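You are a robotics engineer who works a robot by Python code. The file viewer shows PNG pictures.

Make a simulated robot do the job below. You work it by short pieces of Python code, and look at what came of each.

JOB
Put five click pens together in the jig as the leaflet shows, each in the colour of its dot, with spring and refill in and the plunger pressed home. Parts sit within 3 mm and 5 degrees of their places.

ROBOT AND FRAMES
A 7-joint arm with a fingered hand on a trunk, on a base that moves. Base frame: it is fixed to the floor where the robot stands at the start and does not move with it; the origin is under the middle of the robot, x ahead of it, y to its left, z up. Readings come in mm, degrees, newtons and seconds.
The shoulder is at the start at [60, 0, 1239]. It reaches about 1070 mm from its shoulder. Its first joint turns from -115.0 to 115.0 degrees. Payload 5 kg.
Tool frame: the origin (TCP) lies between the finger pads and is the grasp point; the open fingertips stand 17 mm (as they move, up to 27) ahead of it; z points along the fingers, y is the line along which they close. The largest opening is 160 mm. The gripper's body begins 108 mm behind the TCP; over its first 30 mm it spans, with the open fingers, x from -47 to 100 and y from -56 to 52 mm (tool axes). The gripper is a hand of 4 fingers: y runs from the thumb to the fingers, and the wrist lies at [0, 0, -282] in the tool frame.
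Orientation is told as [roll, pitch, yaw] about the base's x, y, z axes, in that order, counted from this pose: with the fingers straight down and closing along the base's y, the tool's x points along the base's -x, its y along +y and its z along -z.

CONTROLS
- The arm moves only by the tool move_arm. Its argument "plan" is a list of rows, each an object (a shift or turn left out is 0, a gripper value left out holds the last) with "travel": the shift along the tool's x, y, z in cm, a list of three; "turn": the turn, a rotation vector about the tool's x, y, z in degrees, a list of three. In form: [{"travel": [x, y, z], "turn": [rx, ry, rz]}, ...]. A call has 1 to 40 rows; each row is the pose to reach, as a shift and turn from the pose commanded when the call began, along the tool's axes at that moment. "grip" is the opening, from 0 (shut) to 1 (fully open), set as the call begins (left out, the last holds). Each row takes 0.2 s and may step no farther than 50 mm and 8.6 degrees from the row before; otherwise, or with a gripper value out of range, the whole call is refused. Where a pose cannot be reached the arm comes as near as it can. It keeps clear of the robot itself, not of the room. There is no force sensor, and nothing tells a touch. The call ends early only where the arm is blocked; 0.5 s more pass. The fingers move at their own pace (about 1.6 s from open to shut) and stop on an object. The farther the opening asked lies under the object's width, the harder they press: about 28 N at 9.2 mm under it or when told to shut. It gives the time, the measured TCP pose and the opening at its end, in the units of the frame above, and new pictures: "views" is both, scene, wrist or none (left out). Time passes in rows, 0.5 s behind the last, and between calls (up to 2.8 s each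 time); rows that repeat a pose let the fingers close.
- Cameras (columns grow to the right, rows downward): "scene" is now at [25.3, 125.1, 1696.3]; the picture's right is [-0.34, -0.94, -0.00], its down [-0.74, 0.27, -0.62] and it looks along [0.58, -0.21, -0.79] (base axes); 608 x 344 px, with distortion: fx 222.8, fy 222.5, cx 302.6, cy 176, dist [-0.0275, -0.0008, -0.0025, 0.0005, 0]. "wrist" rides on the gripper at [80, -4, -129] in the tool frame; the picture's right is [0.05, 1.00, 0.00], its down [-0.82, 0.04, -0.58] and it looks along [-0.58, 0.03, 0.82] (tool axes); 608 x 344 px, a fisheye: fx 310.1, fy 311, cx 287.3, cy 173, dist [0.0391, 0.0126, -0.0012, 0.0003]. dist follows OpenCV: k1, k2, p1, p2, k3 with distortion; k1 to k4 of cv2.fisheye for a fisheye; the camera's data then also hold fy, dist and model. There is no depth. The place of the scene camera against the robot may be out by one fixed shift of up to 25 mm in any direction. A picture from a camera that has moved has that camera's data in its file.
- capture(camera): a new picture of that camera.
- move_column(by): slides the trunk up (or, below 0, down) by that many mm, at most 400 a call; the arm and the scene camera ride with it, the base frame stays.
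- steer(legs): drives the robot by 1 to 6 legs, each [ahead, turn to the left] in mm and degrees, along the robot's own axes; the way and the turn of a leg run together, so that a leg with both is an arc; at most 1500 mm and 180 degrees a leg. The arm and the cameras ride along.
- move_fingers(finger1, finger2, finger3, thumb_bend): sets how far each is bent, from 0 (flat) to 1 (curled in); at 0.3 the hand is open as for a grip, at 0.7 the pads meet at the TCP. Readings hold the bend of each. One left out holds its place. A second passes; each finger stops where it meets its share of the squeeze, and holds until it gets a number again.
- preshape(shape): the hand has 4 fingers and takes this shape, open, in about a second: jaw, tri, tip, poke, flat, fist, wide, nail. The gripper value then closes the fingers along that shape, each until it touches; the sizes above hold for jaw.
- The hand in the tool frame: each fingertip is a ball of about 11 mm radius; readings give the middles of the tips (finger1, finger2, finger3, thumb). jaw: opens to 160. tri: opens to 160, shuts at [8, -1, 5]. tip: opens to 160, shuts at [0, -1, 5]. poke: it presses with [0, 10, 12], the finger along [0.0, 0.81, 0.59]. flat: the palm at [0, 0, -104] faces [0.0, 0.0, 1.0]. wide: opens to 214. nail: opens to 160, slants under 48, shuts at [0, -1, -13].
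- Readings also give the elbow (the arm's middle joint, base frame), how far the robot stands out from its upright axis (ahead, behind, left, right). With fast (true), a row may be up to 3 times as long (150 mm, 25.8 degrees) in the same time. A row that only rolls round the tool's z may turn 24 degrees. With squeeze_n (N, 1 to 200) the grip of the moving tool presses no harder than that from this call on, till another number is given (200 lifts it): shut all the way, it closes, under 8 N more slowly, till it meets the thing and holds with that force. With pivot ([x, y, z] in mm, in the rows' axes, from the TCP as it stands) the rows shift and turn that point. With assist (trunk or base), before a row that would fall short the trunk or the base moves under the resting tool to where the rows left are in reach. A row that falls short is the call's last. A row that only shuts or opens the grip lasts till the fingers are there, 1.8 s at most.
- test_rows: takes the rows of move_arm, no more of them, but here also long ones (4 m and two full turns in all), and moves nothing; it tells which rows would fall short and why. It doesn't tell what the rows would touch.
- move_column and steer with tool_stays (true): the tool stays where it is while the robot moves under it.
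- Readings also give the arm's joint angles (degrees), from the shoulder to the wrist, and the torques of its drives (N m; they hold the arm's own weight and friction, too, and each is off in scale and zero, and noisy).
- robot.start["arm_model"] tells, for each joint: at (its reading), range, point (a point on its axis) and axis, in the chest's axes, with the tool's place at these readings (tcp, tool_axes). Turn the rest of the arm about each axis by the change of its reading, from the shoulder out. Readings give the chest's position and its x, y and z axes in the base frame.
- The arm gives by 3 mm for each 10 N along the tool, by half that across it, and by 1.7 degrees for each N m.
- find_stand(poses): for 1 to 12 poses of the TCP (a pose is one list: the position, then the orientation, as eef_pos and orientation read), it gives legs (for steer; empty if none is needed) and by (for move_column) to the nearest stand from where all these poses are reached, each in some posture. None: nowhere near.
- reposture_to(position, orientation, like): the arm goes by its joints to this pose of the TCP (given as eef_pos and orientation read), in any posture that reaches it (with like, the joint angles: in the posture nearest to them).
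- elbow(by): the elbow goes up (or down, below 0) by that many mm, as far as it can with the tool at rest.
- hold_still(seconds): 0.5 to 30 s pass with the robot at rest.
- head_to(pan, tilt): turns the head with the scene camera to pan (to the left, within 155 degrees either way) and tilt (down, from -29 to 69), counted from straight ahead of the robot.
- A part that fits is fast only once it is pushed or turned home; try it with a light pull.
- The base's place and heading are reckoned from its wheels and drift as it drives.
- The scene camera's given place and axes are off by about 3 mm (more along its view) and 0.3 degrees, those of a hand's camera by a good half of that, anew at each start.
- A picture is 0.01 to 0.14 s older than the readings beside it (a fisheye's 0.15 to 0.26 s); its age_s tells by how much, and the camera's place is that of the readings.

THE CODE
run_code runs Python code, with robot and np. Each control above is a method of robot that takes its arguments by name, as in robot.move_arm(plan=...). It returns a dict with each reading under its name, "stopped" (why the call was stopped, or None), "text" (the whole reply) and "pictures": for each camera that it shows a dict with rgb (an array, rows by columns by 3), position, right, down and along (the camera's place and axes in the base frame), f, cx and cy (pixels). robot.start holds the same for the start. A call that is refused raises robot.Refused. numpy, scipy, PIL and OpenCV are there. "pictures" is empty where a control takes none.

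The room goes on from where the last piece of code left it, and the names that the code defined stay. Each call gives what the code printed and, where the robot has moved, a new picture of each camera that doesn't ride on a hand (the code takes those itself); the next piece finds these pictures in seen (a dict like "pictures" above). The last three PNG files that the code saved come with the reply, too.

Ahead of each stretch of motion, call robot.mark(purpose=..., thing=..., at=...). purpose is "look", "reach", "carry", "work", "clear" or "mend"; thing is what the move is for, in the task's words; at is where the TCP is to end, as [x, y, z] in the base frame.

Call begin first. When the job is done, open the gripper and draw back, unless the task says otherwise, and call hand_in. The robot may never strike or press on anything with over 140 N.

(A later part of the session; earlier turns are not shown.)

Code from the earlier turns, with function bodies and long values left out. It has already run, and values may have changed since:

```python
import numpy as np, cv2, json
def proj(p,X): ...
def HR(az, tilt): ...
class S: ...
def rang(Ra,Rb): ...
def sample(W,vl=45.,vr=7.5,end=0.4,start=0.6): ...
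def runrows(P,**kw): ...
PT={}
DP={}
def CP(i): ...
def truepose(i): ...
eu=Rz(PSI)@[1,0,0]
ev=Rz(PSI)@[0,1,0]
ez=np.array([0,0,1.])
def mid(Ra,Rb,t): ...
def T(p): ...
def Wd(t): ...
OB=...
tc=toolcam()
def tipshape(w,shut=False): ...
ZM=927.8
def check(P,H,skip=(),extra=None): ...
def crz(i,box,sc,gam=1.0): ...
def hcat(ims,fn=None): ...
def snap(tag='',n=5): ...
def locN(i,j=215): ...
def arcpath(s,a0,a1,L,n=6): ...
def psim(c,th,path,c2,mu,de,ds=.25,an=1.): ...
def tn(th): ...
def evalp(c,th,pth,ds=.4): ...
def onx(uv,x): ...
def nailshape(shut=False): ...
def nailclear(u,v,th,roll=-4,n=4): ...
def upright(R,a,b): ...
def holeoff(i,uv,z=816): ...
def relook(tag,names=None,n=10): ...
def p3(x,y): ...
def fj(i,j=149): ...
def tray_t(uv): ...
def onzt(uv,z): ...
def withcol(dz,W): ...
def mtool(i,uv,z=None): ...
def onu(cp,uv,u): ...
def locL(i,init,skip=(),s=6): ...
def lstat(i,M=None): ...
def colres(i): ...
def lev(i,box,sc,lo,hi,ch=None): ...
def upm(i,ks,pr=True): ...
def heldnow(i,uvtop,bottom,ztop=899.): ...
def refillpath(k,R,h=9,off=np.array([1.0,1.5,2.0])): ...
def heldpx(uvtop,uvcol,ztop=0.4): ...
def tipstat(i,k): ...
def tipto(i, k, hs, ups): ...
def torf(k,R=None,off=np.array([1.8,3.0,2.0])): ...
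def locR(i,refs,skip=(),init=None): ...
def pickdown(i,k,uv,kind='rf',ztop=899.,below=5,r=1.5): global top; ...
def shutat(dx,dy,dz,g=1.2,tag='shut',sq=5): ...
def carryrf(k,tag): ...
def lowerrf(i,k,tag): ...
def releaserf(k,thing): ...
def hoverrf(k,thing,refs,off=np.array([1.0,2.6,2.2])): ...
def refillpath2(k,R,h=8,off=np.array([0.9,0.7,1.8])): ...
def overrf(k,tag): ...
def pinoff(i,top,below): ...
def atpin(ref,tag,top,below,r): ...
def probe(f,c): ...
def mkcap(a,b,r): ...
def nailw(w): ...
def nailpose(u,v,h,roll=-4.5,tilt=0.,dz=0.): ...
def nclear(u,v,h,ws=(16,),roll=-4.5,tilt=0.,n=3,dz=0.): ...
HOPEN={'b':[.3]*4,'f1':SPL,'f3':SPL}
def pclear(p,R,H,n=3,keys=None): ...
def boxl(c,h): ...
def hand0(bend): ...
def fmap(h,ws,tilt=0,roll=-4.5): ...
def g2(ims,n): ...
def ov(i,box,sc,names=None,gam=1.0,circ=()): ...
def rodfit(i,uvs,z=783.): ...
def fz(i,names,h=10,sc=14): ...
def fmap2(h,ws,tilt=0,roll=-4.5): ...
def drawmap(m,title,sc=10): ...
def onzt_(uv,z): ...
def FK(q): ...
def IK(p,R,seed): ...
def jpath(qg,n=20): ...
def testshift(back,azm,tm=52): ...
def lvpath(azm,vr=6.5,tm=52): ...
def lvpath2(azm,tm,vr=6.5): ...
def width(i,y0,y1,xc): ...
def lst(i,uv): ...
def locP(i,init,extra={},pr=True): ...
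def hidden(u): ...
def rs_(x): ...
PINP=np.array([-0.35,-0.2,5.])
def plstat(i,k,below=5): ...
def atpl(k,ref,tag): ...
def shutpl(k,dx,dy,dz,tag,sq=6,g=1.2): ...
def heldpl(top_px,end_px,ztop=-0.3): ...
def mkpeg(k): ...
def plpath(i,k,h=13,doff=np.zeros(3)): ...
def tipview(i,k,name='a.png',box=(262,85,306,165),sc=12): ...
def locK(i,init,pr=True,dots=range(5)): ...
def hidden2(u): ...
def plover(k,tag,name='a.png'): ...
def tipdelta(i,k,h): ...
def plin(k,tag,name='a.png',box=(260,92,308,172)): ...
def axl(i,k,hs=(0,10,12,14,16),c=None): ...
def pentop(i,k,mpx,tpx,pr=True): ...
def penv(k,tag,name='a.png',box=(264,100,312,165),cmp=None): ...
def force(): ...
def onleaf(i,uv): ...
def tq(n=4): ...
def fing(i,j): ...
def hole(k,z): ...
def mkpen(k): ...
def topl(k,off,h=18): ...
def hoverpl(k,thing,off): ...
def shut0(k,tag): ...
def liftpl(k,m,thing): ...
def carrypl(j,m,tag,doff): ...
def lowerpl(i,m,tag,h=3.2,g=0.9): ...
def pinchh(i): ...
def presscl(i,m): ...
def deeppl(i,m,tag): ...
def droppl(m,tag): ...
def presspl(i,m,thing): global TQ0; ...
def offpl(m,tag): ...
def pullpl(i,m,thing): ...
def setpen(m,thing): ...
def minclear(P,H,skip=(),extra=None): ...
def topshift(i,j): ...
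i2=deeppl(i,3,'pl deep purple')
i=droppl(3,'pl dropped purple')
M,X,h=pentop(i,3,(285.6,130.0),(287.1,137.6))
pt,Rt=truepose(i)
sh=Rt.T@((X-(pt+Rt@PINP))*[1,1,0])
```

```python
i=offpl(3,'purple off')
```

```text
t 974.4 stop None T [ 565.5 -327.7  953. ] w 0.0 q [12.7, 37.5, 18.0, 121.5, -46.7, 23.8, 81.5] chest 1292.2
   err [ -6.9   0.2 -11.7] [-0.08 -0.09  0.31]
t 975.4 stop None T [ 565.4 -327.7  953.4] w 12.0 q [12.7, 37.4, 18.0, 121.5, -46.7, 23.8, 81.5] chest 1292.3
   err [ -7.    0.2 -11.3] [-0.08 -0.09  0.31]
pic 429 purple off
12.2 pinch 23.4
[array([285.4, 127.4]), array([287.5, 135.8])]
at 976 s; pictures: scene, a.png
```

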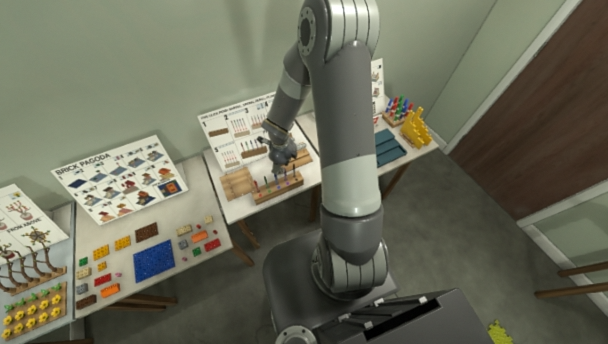

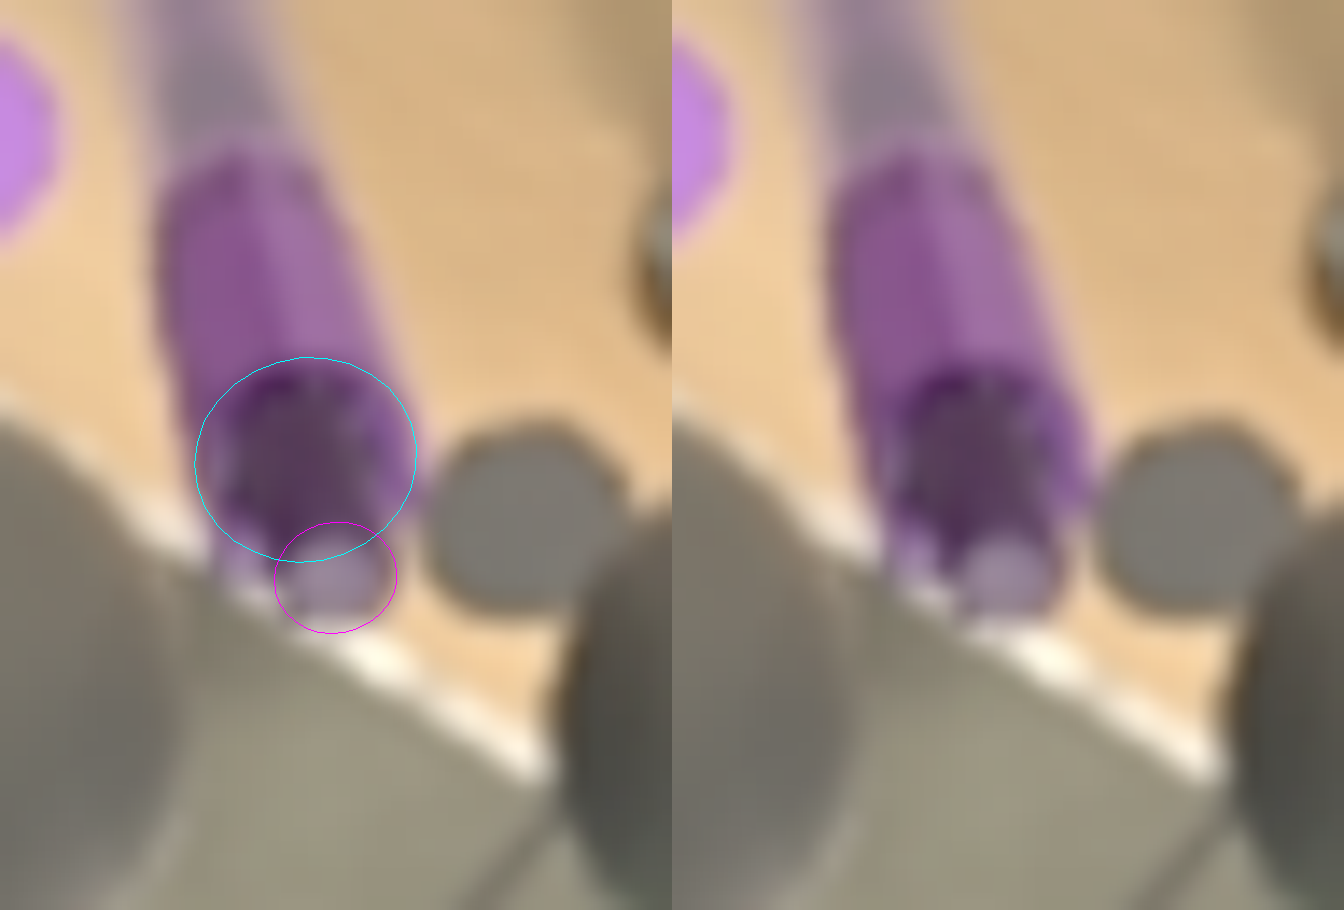

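```python
j=pullpl(i,3,'purple pen')
hcat([crz(m,(255,70,315,165),9,0.7) for m in (j-1,j)],'c.png')
```

```text
t 976.9 stop None T [ 566.3 -327.7  941. ] w 12.2 q [12.8, 37.4, 18.1, 121.5, -46.6, 23.9, 81.4] chest 1278.5
   err [ -6.2   0.4 -10.3] [-0.08 -0.09  0.31]
t 978.2 stop None T [ 566.3 -327.6  940.8] w 0.4 q [12.8, 37.4, 18.1, 121.5, -46.6, 23.9, 81.3] chest 1278.4
   err [ -6.2   0.5 -10.5] [-0.08 -0.09  0.31]
pic 430 purple pen pinched
pinch over mouth 10.0 n 7 w 0.4 [-0.1, 9.7, 5.8] [-0.4, -13.0, 3.5] [0.67, -21.24, 2.24, -6.37, -0.22, -0.24, 0.2] mouth px [288.3 139.6]
t 979.6 stop None T [ 566.  -326.9  948.7] w 0.4 q [12.6, 37.4, 17.9, 121.5, -46.3, 23.8, 81.2] chest 1287.0
   err [ -6.6   1.1 -10.6] [-0.01 -0.02  0.32]
pic 431 purple pen pulled
pinch over mouth 18.1 n 7 w 0.4 [-0.1, 9.7, 5.8] [-0.4, -13.0, 3.5] [0.19, -21.39, 2.47, -6.41, -0.06, -0.28, 0.05] mouth px [286.8 133.2]
at 980 s; pictures: scene, b.png, a.png, c.png
```

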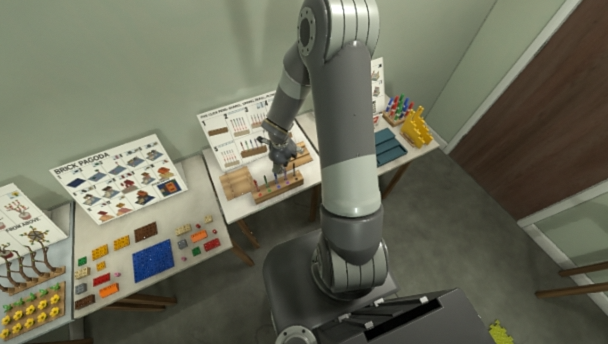

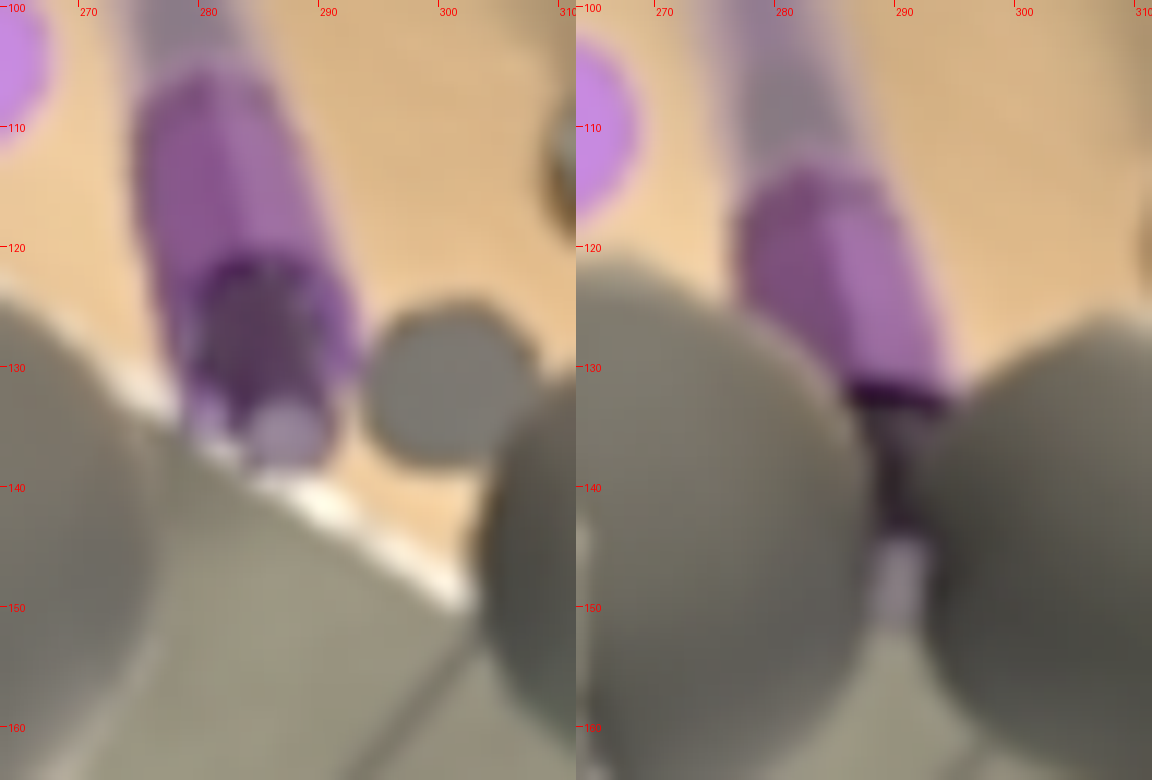

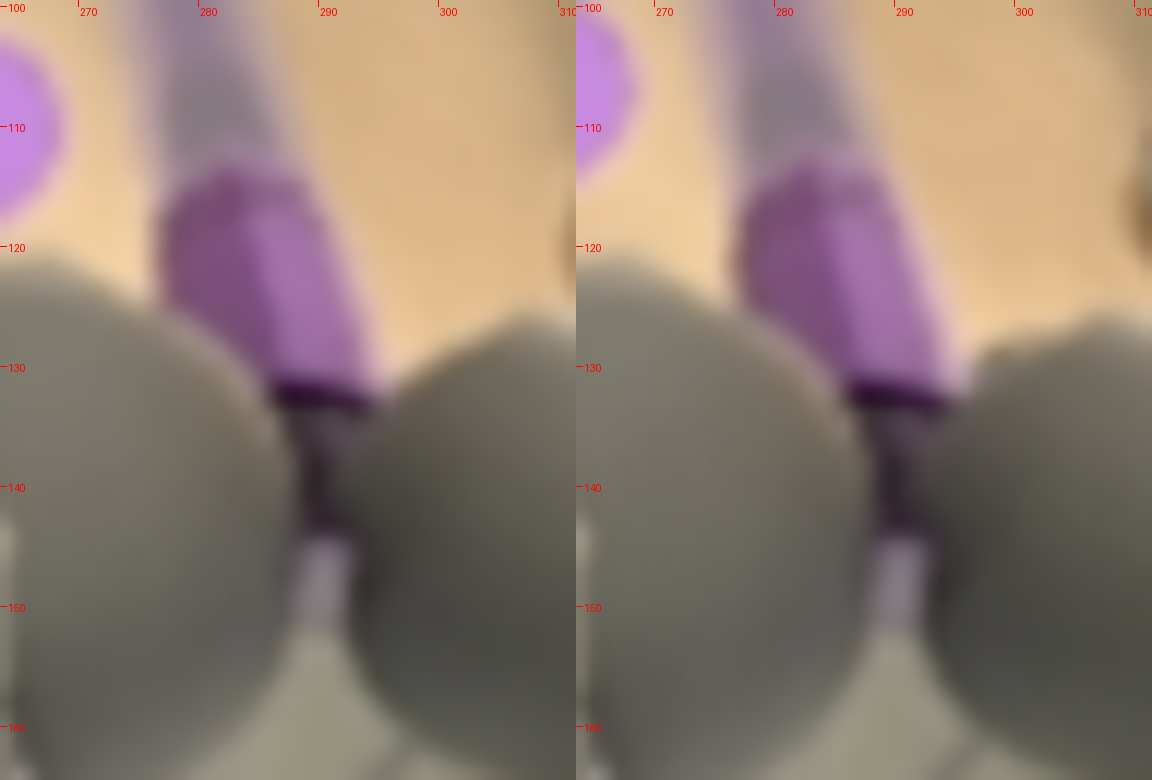

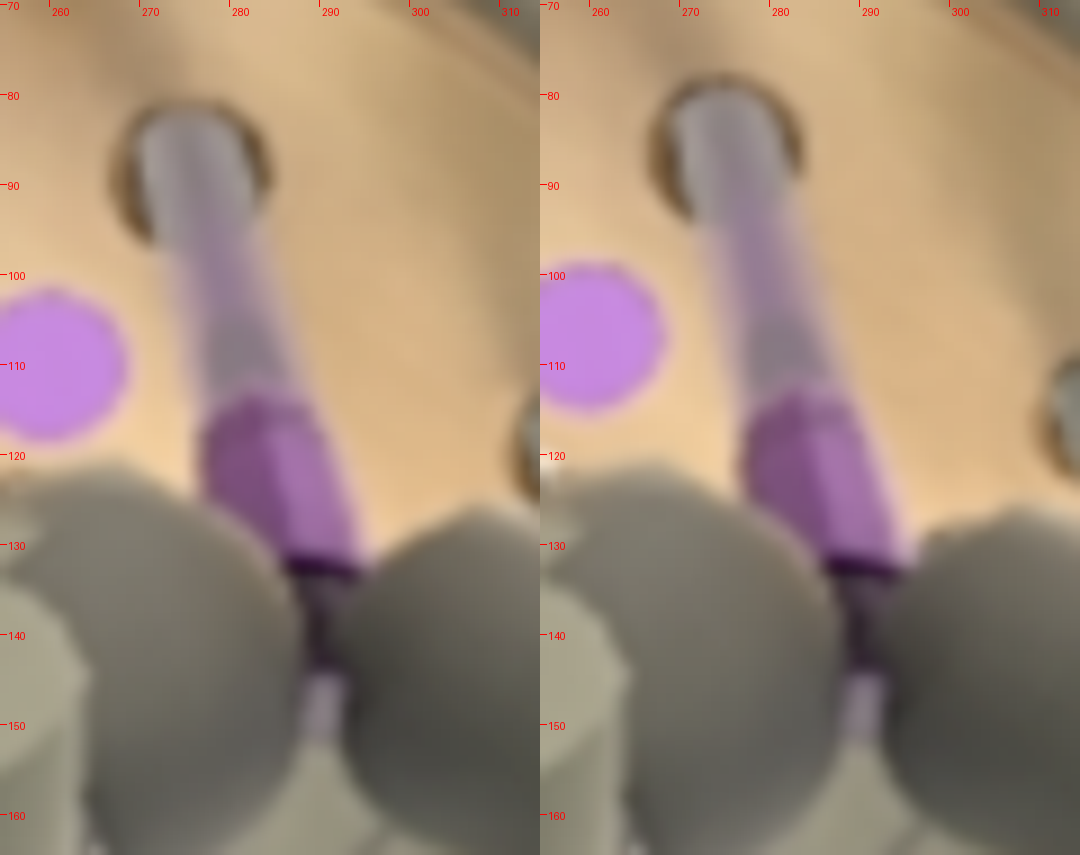

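```python
i=setpen(3,'purple pen')
print(list(OB.keys()))
```

```text
t 981.0 stop None T [ 565.8 -328.5  942.5] w 0.3 q [12.6, 37.3, 17.8, 121.6, -46.3, 23.7, 81.1] chest 1279.0
   err [-6.5 -0.5 -8.3] [-0.08 -0.09  0.31]
t 982.5 stop None T [ 565.7 -328.5  942.4] w 12.9 q [12.6, 37.4, 17.8, 121.6, -46.3, 23.7, 81.1] chest 1279.0
   err [-6.6 -0.5 -8.4] [-0.08 -0.09  0.31]
pic 432 purple pen released
pinch 9.7
off [-5.1 -0.9 -8.3]
['table', 'jig', 'tray', 'rack1', 'rack2', 'rack3', 'bar2', 'bar4', 'bar0', 'bar3', 'bar1', 'leaflet', 'ntable', 'plate1', 'plate2', 'plate3', 'railB', 'railF', 'spine', 'teal', 'teal2', 'teal3', 'knob00', 'knob01', 'knob02', 'knob10', 'knob11', 'knob12', 'sign', 'rib1', 'rib2', 'peg0', 'peg1', 'peg2', 'peg3', 'peg4', 'ppeg0', 'pen2', 'ppeg1', 'pen0', 'ppeg2', 'pen4', 'ppeg3', 'pen1', 'ppeg4', 'pen3']
at 983 s; pictures: scene, a.png
```

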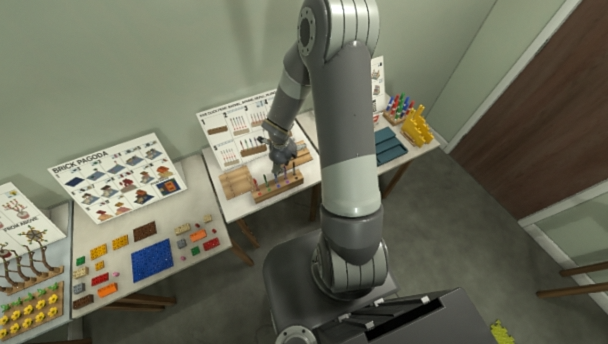

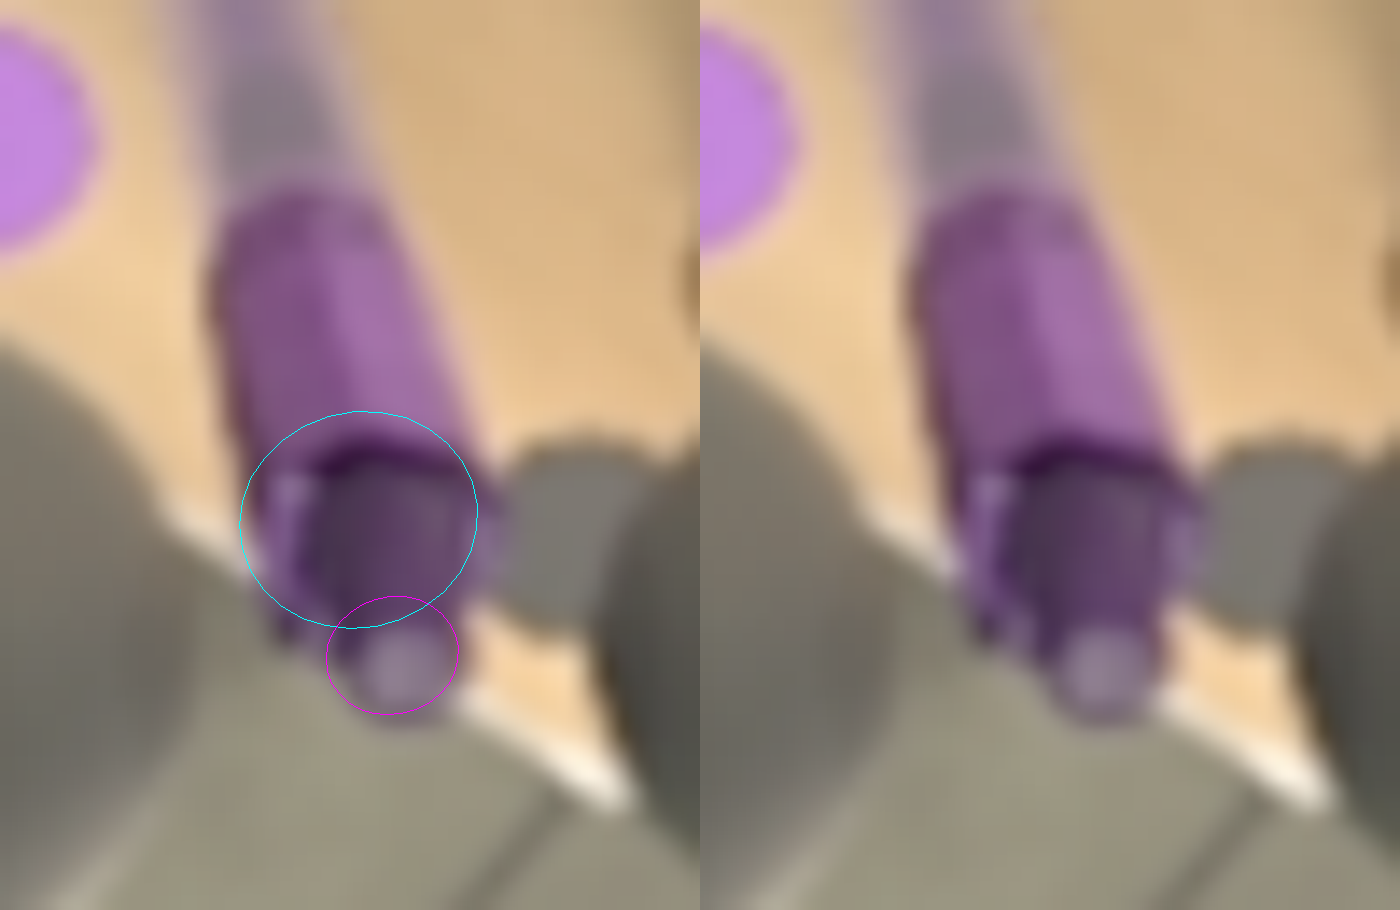

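```python
print(type(S.pics), S.pics[432].keys())
for k in range(150,300):
    p=S.pics[k];print(k,p.get('tag'),end=' | ')
print()
print({k:T(v).round(1).tolist() for k,v in PT.items() if k[0]=='p' and k[1] in '123' or k=='screwN'})
```

```text
<class 'list'> dict_keys(['position', 'right', 'down', 'along', 'f', 'cx', 'cy', 'fy', 'dist', 'model', 'age_s', 'rgb', 'tag', 'eef', 'R', 'cmd', 'tips', 'q'])
150 nails lifted | 151 level over purple | 152 before black | 153 probe black | 154 over black | 155 over black 2 | 156 over black 3 | 157 in black | 158 in black 2 | 159 black released | 160 over fallen | 161 nails at fallen | 162 nails down | 163 nails shut 2 | 164 nails lifted 2 | 165 level over purple 2 | 166 search | 167 search from above | 168 search back | 169 hover sp4 | 170 hover sp4 b | 171 at sp4 | 172 at sp4 b | 173 at sp4 c | 174 at sp4 d | 175 sp4 shut | 176 lifted | 177 spring over green b | 178 spring over green b avg | 179 spring over green c | 180 spring over green d | 181 spring over green e | 182 spring over green f | 183 spring in green g | 184 spring in green h | 185 green spring released b | 186 search floor | 187 search floor avg | 188 search floor backed | 189 under table | 190 under table 2 | 191 under table 2 avg | 192 toward base | 193 over jig again | 194 search left | 195 floor L high | 196 floor L | 197 floor M | 198 floor legs | 199 floor legs R | 200 floor right | 201 floor mat | 202 under base 1 | 203 under base 2 | 204 back at table | 205 over plates | 206 thumb over plate 3 | 207 plate 3 drawn | 208 thumb over plate 2 | 209 plates apart | 210 hover rf4 | 211 at rf4 | 212 rf4 shut | 213 rf4 lifted | 214 rf4 out | 215 pusher behind spring | 216 pusher down | 217 spring pushed 1 | 218 spring pushed 2 | 219 spring pushed 3 | 220 spring pushed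 4 | 221 spring pushed 5 | 222 spring pushed 6 | 223 spring pushed 7 | 224 spring pushed 8 | 225 refill over its hole | 226 refill at its hole | 227 refill at its hole 2 | 228 refill entering | 229 refill eased | 230 refill at hole 3 | 231 refill at hole 4 | 232 refill going in | 233 refill back | 234 refill left | 235 nails over spring | 236 above spring | 237 nails down | 238 nails shut 3 | 239 nails shut 3b | 240 nails shut 3c | 241 nails lifted 3 | 242 level over purple 3 | 243 over purple 3b | 244 over purple 3c | 245 over purple 3d | 246 in purple a | 247 in purple b | 248 in purple b avg | 249 purple spring released | 250 over purple upright | 251 hover rf0 | 252 at rf0 | 253 rf0 shut | 254 rf over green | 255 rf in green a | 256 rf in green b | 257 rf in green c | 258 rf in green d | 259 rf green released | 260 hover rf1 | 261 at rf1 | 262 rf1 shut | 263 rf1 lifted | 264 rf over purple | 265 rf in purple | 266 purple refill released | 267 hover rf2 | 268 rf2 shut | 269 rf2 lifted | 270 rf over black | 271 rf over black b | 272 rf over black c | 273 rf in black | 274 black refill released | 275 hover rf3 | 276 rf3 shut | 277 at rf3 b | 278 at rf3 c | 279 rf3 shut b | 280 rf3 lifted | 281 rf over red | 282 rf over red b | 283 rf in red | 284 red refill released | 285 hover rf4 | 286 at rf4 b | 287 rf4 shut b | 288 rf4 lifted b | 289 rf over blue | 290 blue fallen | 291 thumb over refill | 292 thumb low over refill | 293 thumb on refill | 294 drag half | 295 thumb flat | 296 pad over refill | 297 pad low | 298 pad on | 299 pad drag 1 | 
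{'p3c': [512.8, -738.5, 799.5], 'p3b': [557.2, -737.3, 799.5], 'p3f': [468.0, -739.8, 799.5], 'p3sF': [428.3, -740.9, 799.5], 'p3sB': [596.7, -736.4, 799.5], 'screwN': [541.3, -666.1, 786.0], 'p2sB': [600.9, -640.6, 799.5], 'p2b': [561.0, -641.9, 799.5], 'p1b': [585.3, -601.2, 799.5], 'p1c': [540.6, -602.7, 799.5], 'p2c': [516.4, -643.3, 799.5], 'p1f': [495.9, -604.1, 799.5], 'p2f': [471.9, -644.5, 799.5]}
at 983 s; pictures: none, as the robot has not moved
```

```python
from PIL import Image, ImageDraw
import cv2
def topview(i,z,ur=(380,720),vr=(-540,-820),sc=2.2):
    us=np.arange(ur[1],ur[0],-1/sc);vs=np.arange(vr[0],vr[1],-1/sc)
    U,V=np.meshgrid(us,vs,indexing='ij')
    X=Wd(np.stack([U.ravel(),V.ravel(),np.full(U.size,z)],1))
    px=proj(CP(i),X).reshape(U.shape+(2,)).astype(np.float32)
    im=cv2.remap(S.pics[i]['rgb'],px[...,0],px[...,1],cv2.INTER_CUBIC)
    im=Image.fromarray(im);d=ImageDraw.Draw(im)
    for u in range(400,720,50): d.line([(0,(ur[1]-u)*sc),(12,(ur[1]-u)*sc)],fill='red');d.text((14,(ur[1]-u)*sc-5),str(u),fill='red')
    for v in range(-550,-820,-50): d.line([((vr[0]-v)*sc,0),((vr[0]-v)*sc,12)],fill='red');d.text(((vr[0]-v)*sc+2,12),str(v),fill='red')
    d.text((5,im.size[1]-14),str(i),fill='blue')
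    return im
hcat([topview(k,799.5) for k in (205,209,235)],'a.png')
hcat([topview(k,799.5) for k in (215,241,422)],'b.png')
```

```text
at 983 s; pictures: a.png, b.png
```

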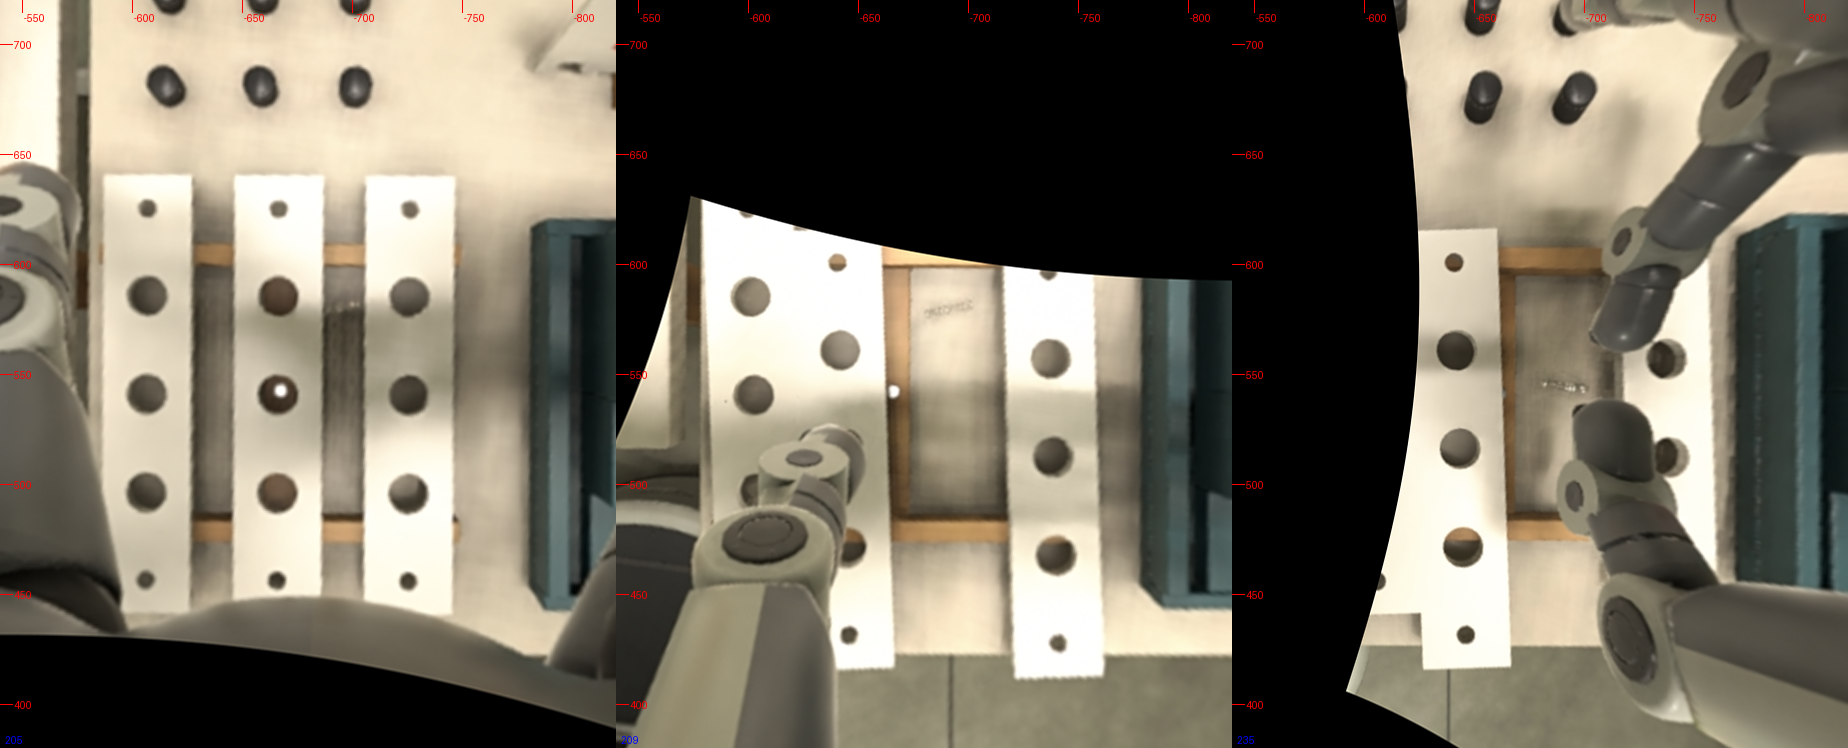

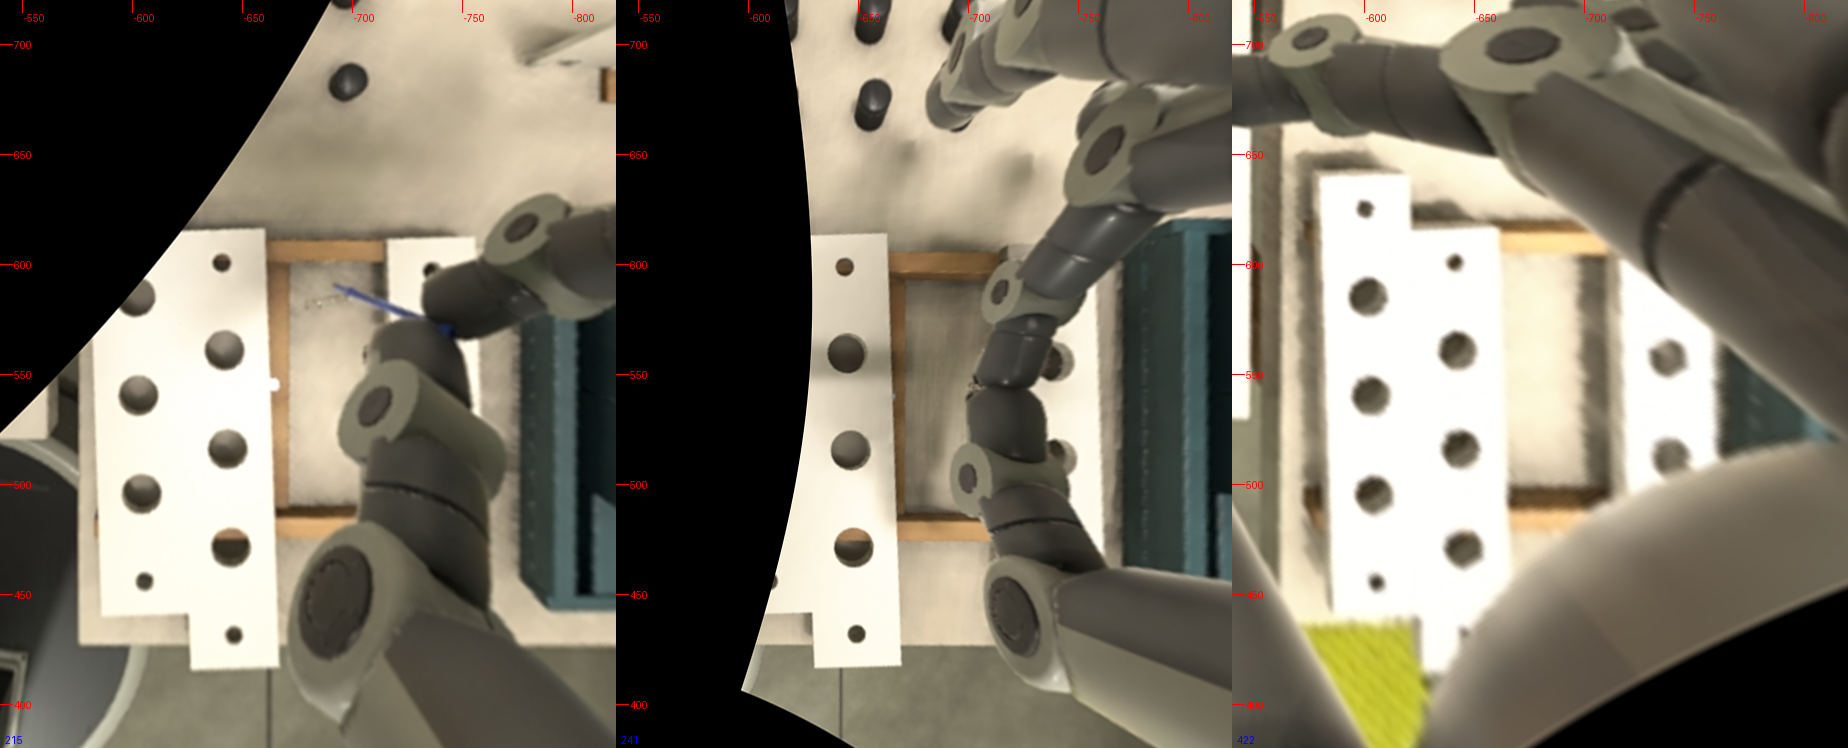

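```python
print(robot.start['arm_model'])
print('R now in T frame',np.round(np.array([eu,ev,ez])@S.R,2), T(S.p), S.last['joint angles'])
for az in (0,20,44):
    print(az,np.round(np.array([eu,ev,ez])@HR(az,15),2))
```

```text
{'at': [75.52, 35.92, -19.47, 87.07, -6.07, 69.61, 152.51], 'range': [[-112.0, 112.0], [-18.0, 155.0], [-147.0, 147.0], [2.0, 147.0], [-164.0, 164.0], [-164.0, 164.0], [-172.0, 172.0]], 'point': [[60.0, 0.2, -99.9], [60.0, 0.2, 0.1], [77.0, -65.7, 94.1], [111.6, -252.1, 291.5], [102.0, -379.8, 260.4], [68.8, -607.2, 123.8], [68.8, -607.2, 53.8]], 'axis': [[0.0, -0.0002, -1.0], [0.9682, 0.2501, 0.0], [0.1467, -0.5679, 0.8099], [0.9804, -0.0256, -0.1956], [-0.1241, -0.8506, -0.5109], [0.7681, -0.3994, -0.5005], [-0.0008, -0.0005, -1.0]], 'slides': [False, False, False, False, False, False, False], 'tcp': [68.6, -607.4, -157.9], 'tool_axes': [[-1.0, -0.0007, 0.0008], [-0.0007, 1.0, -0.0005], [-0.0008, -0.0005, -1.0]]}
R now in T frame [[ 0.83  0.55  0.1 ]
 [ 0.56 -0.83 -0.05]
 [ 0.06  0.1  -0.99]] [ 572.33 -329.14  950.8 ] [12.6, 37.4, 17.8, 121.6, -46.3, 23.7, 81.1]
0 [[ 0.95 -0.18  0.25]
 [-0.17 -0.98 -0.05]
 [ 0.26 -0.   -0.97]]
20 [[ 0.95  0.17  0.26]
 [ 0.16 -0.99  0.04]
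 [ 0.26 -0.   -0.97]]
44 [[ 0.8   0.55  0.22]
 [ 0.54 -0.83  0.14]
 [ 0.26 -0.   -0.97]]
at 983 s; pictures: none, as the robot has not moved
```

```python
def predpx(p,R,X):
    Xt=(np.atleast_2d(X)-(p+S.off))@R
    return proj(tc,Xt)
a=T(S.p)
RA=HR(22,6);pA=Wd([a[0]+2,a[1]+22,1035])
PA=sample([(S.p+ez*22,S.R),(Wd([a[0],a[1]+5,a[2]+50]),mid(S.R,RA,.3)),(pA,RA)],vl=30,start=.35,end=.5)
check(PA,tipshape(14))
print(predpx(pA,RA,[hole(k,ZM+11) for k in range(5)]).round(),predpx(pA,RA,[hole(k,837) for k in range(5)]).round())
for p,R in PA: print(T(p).round(1),round(rang(S.R,R),1))
print(HOPEN)
```

```text
q range [ 14.  28.  19. 122. -46.  25.  77.] [ 20.  36.  27. 122. -31.  34.  84.] max step [2.3 2.4 2.6 0.3 4.2 2.8 2. ]
6 rows; nearest: [(4.6, 'pen3', 'thtip', 0), (8.4, 'bar3', 'thtip', 0), (15.3, 'pen4', 'f2tip', 0), (16.2, 'pen2', 'thtip', 0)]
every row is in reach
[[142.  71.]
 [198.  82.]
 [256.  96.]
 [315. 110.]
 [370. 125.]] [[182.  53.]
 [223.  61.]
 [265.  71.]
 [307.  81.]
 [347.  93.]]
[ 572.3 -329.1  962.8] 0.3
[ 572.3 -328.2  983.5] 1.7
[ 572.4 -323.3 1003.7] 8.0
[ 572.9 -317.7 1019.5] 14.2
[ 573.6 -311.9 1030.1] 19.1
[ 574.3 -307.1 1035. ] 22.7
{'b': [0.3, 0.3, 0.3, 0.3], 'f1': [(80, -66), (107, -35), (124.6, -15)], 'f3': [(80, -66), (107, -35), (124.6, -15)]}
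at 983 s; pictures: scene
```

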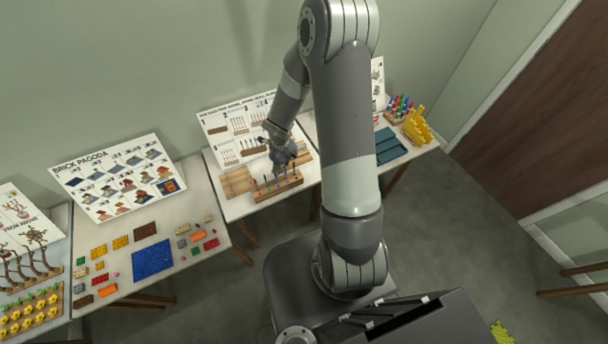

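```python
robot.mark(purpose='clear',thing='purple pen',at=[float(x) for x in pA+S.off])
runrows(PA);S.last=robot.hold_still(seconds=0.5)
snap('all five',25);i=S.i
locK(i,DP[i-1])
im=ov(i,(100,20,420,160),6,['m0','m1','m2','m3','m4','d0','d1','d2','d3','d4','jscrewL','jscrewR'],0.9);im.save('a.png')
crz(i,(100,20,420,160),6,0.8).save('b.png')
```

```text
t 984.6 stop None T [ 566.8 -306.2 1024.7] w 12.9 q [19.3, 27.4, 25.9, 121.7, -29.9, 33.6, 83.3] chest 1279.0
   err [ -7.6  -0.4 -10.3] [-0.28 -0.11  0.69]
pic 433 all five
loc 433 [ 2.84 -0.2   1.45  0.05 -0.04 -0.03] sd [0.52 0.55 0.48] res {'jscrewR': [-0.3, 0.4], 'jscrewL': [-0.2, -0.2], 'rscrewL': [-0.1, -0.1], 'd0': [-0.0, 0.0], 'd1': [0.1, 0.0], 'd3': [0.2, 0.0], 'd4': [0.0, -0.1]}
at 985 s; pictures: scene, a.png, b.png
```

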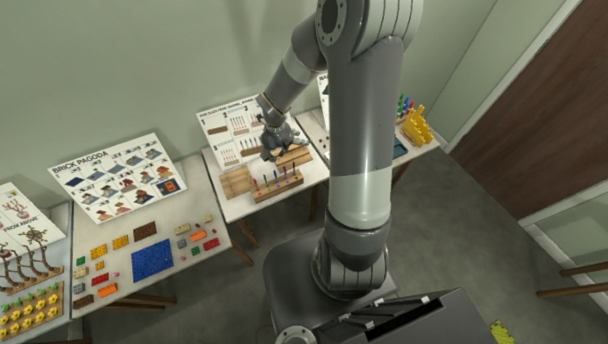

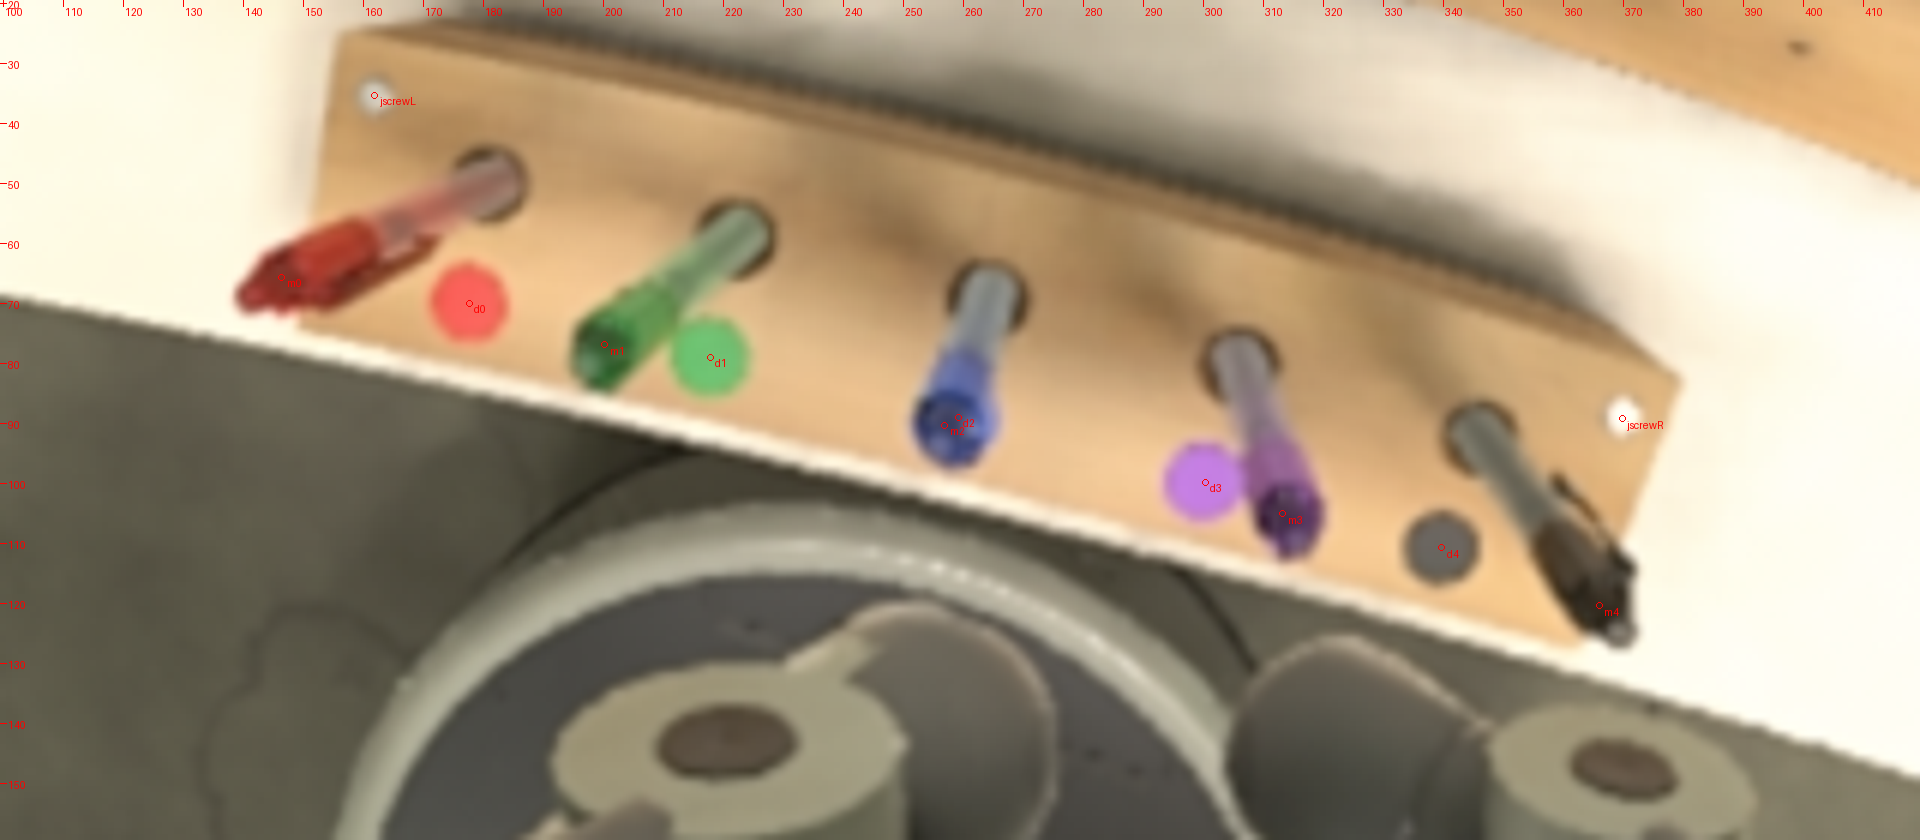

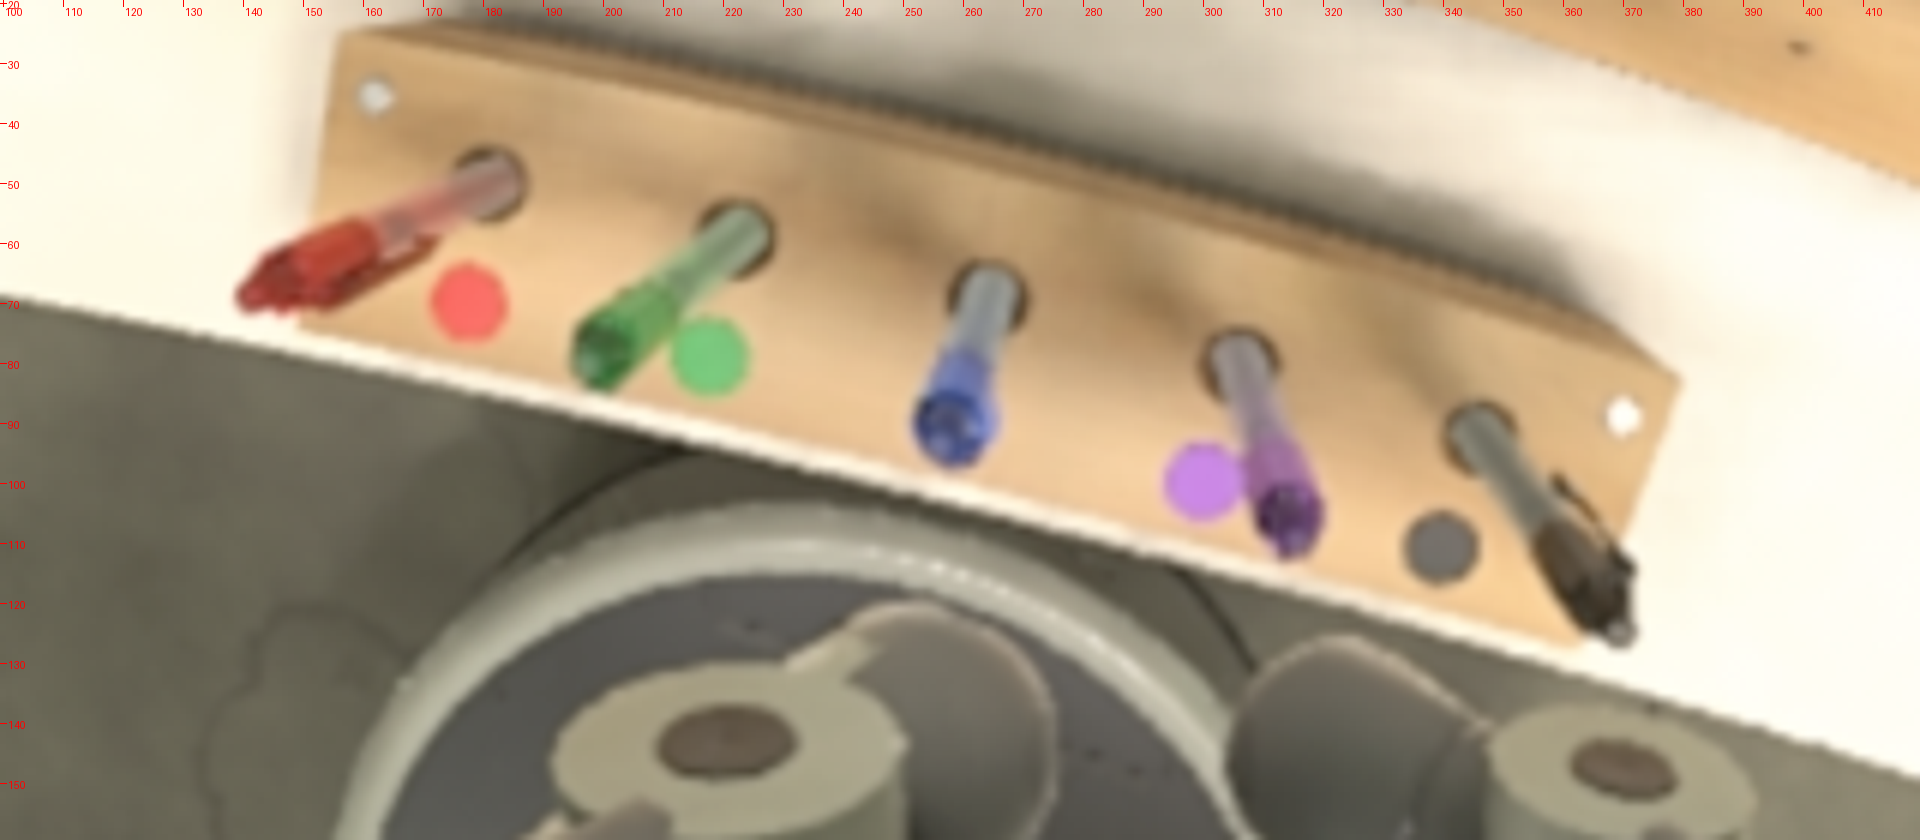

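```python
for k in range(0,60): print(k,S.pics[k].get('tag'),end=' | ')
print()
# rank pictures by how large and how completely they show the leaflet
def leafpt(v,z): return Wd([776+0.577*(z-781),v,z])
G=np.array([leafpt(v,z) for v in np.linspace(-40,-500,10) for z in np.linspace(800,1050,6)])
sc=[]
for k in range(len(S.pics)):
    try:
        c=CP(k)
        if 'fisheye' not in str(c.get('model','')): continue
        z=(G-c['position'])@np.array(c['along']);u=proj(c,G)
        ok=(z>0)&(u[:,0]>0)&(u[:,0]<608)&(u[:,1]>0)&(u[:,1]<344)
        sc.append((ok.mean().round(2),int(np.linalg.norm(G.mean(0)-c['position'])),k,S.pics[k].get('tag')))
    except Exception as e: pass
print(sorted(sc,key=lambda t:(-t[0],t[1]))[:25])
```

```text
0 leaflet | 1 jig | 2 leaflet close | 3 leaflet close rest | 4 pre blue | 5 curl | 6 hover blue | 7 at blue | 8 blue closed | 9 blue closed rest | 10 blue closed 2 | 11 blue lifted | 12 blue lifted 2 | 13 blue over hole | 14 blue in | 15 blue seated | 16 blue pull | 17 blue released | 18 hover black | 19 black closed | 20 black lifted | 21 black missed | 22 black closed | 23 black lifted | 24 black missed 2 | 25 black closed | 26 black lifted | 27 black lifted rest | 28 black over hole | 29 look dropped | 30 hover dropped | 31 hover dropped rest | 32 scoop shape | 33 scoop shape | 34 scoop shape | 35 scoop shape | 36 scoop shape | 37 dropped low hover | 38 dropped low hover | 39 around dropped | 40 dropped closed | 41 dropped lifted | 42 black over front slot | 43 black laid | 44 hover black 2 | 45 black closed 3 | 46 black closed 3b | 47 black lifted 3 | 48 black over hole 2 | 49 look dropped 2 | 50 look floor | 51 after backing | 52 over floor barrel | 53 over floor barrel rest | 54 nail over floor | 55 nail low | 56 nail shut | 57 nail lifted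 | 58 nail lifted rest | 59 nail trunk up | 
[(np.float64(0.85), 387, 0, 'leaflet'), (np.float64(0.83), 430, 326, 'blue refill gap 6'), (np.float64(0.83), 432, 325, 'blue refill upright'), (np.float64(0.83), 437, 165, 'level over purple 2'), (np.float64(0.83), 437, 166, 'search'), (np.float64(0.83), 439, 151, 'level over purple'), (np.float64(0.83), 452, 86, 'green at hole'), (np.float64(0.78), 441, 242, 'level over purple 3'), (np.float64(0.77), 426, 327, 'blue refill tip in'), (np.float64(0.75), 436, 243, 'over purple 3b'), (np.float64(0.75), 441, 155, 'over black 2'), (np.float64(0.73), 424, 329, 'blue refill released'), (np.float64(0.73), 425, 328, 'blue refill deeper'), (np.float64(0.73), 437, 244, 'over purple 3c'), (np.float64(0.73), 441, 154, 'over black'), (np.float64(0.73), 442, 156, 'over black 3'), (np.float64(0.72), 435, 246, 'in purple a'), (np.float64(0.72), 436, 245, 'over purple 3d'), (np.float64(0.72), 440, 157, 'in black'), (np.float64(0.72), 447, 153, 'probe black'), (np.float64(0.72), 451, 152, 'before black'), (np.float64(0.72), 476, 61, 'back at table'), (np.float64(0.7), 434, 249, 'purple spring released'), (np.float64(0.7), 435, 247, 'in purple b'), (np.float64(0.7), 435, 248, 'in purple b avg')]
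at 985 s; pictures: none, as the robot has not moved
```

```python
crz(3,(0,0,608,344),3,0.8).save('a.png');crz(0,(0,0,608,344),3,0.8).save('b.png')
```

```text
at 985 s; pictures: a.png, b.png
```

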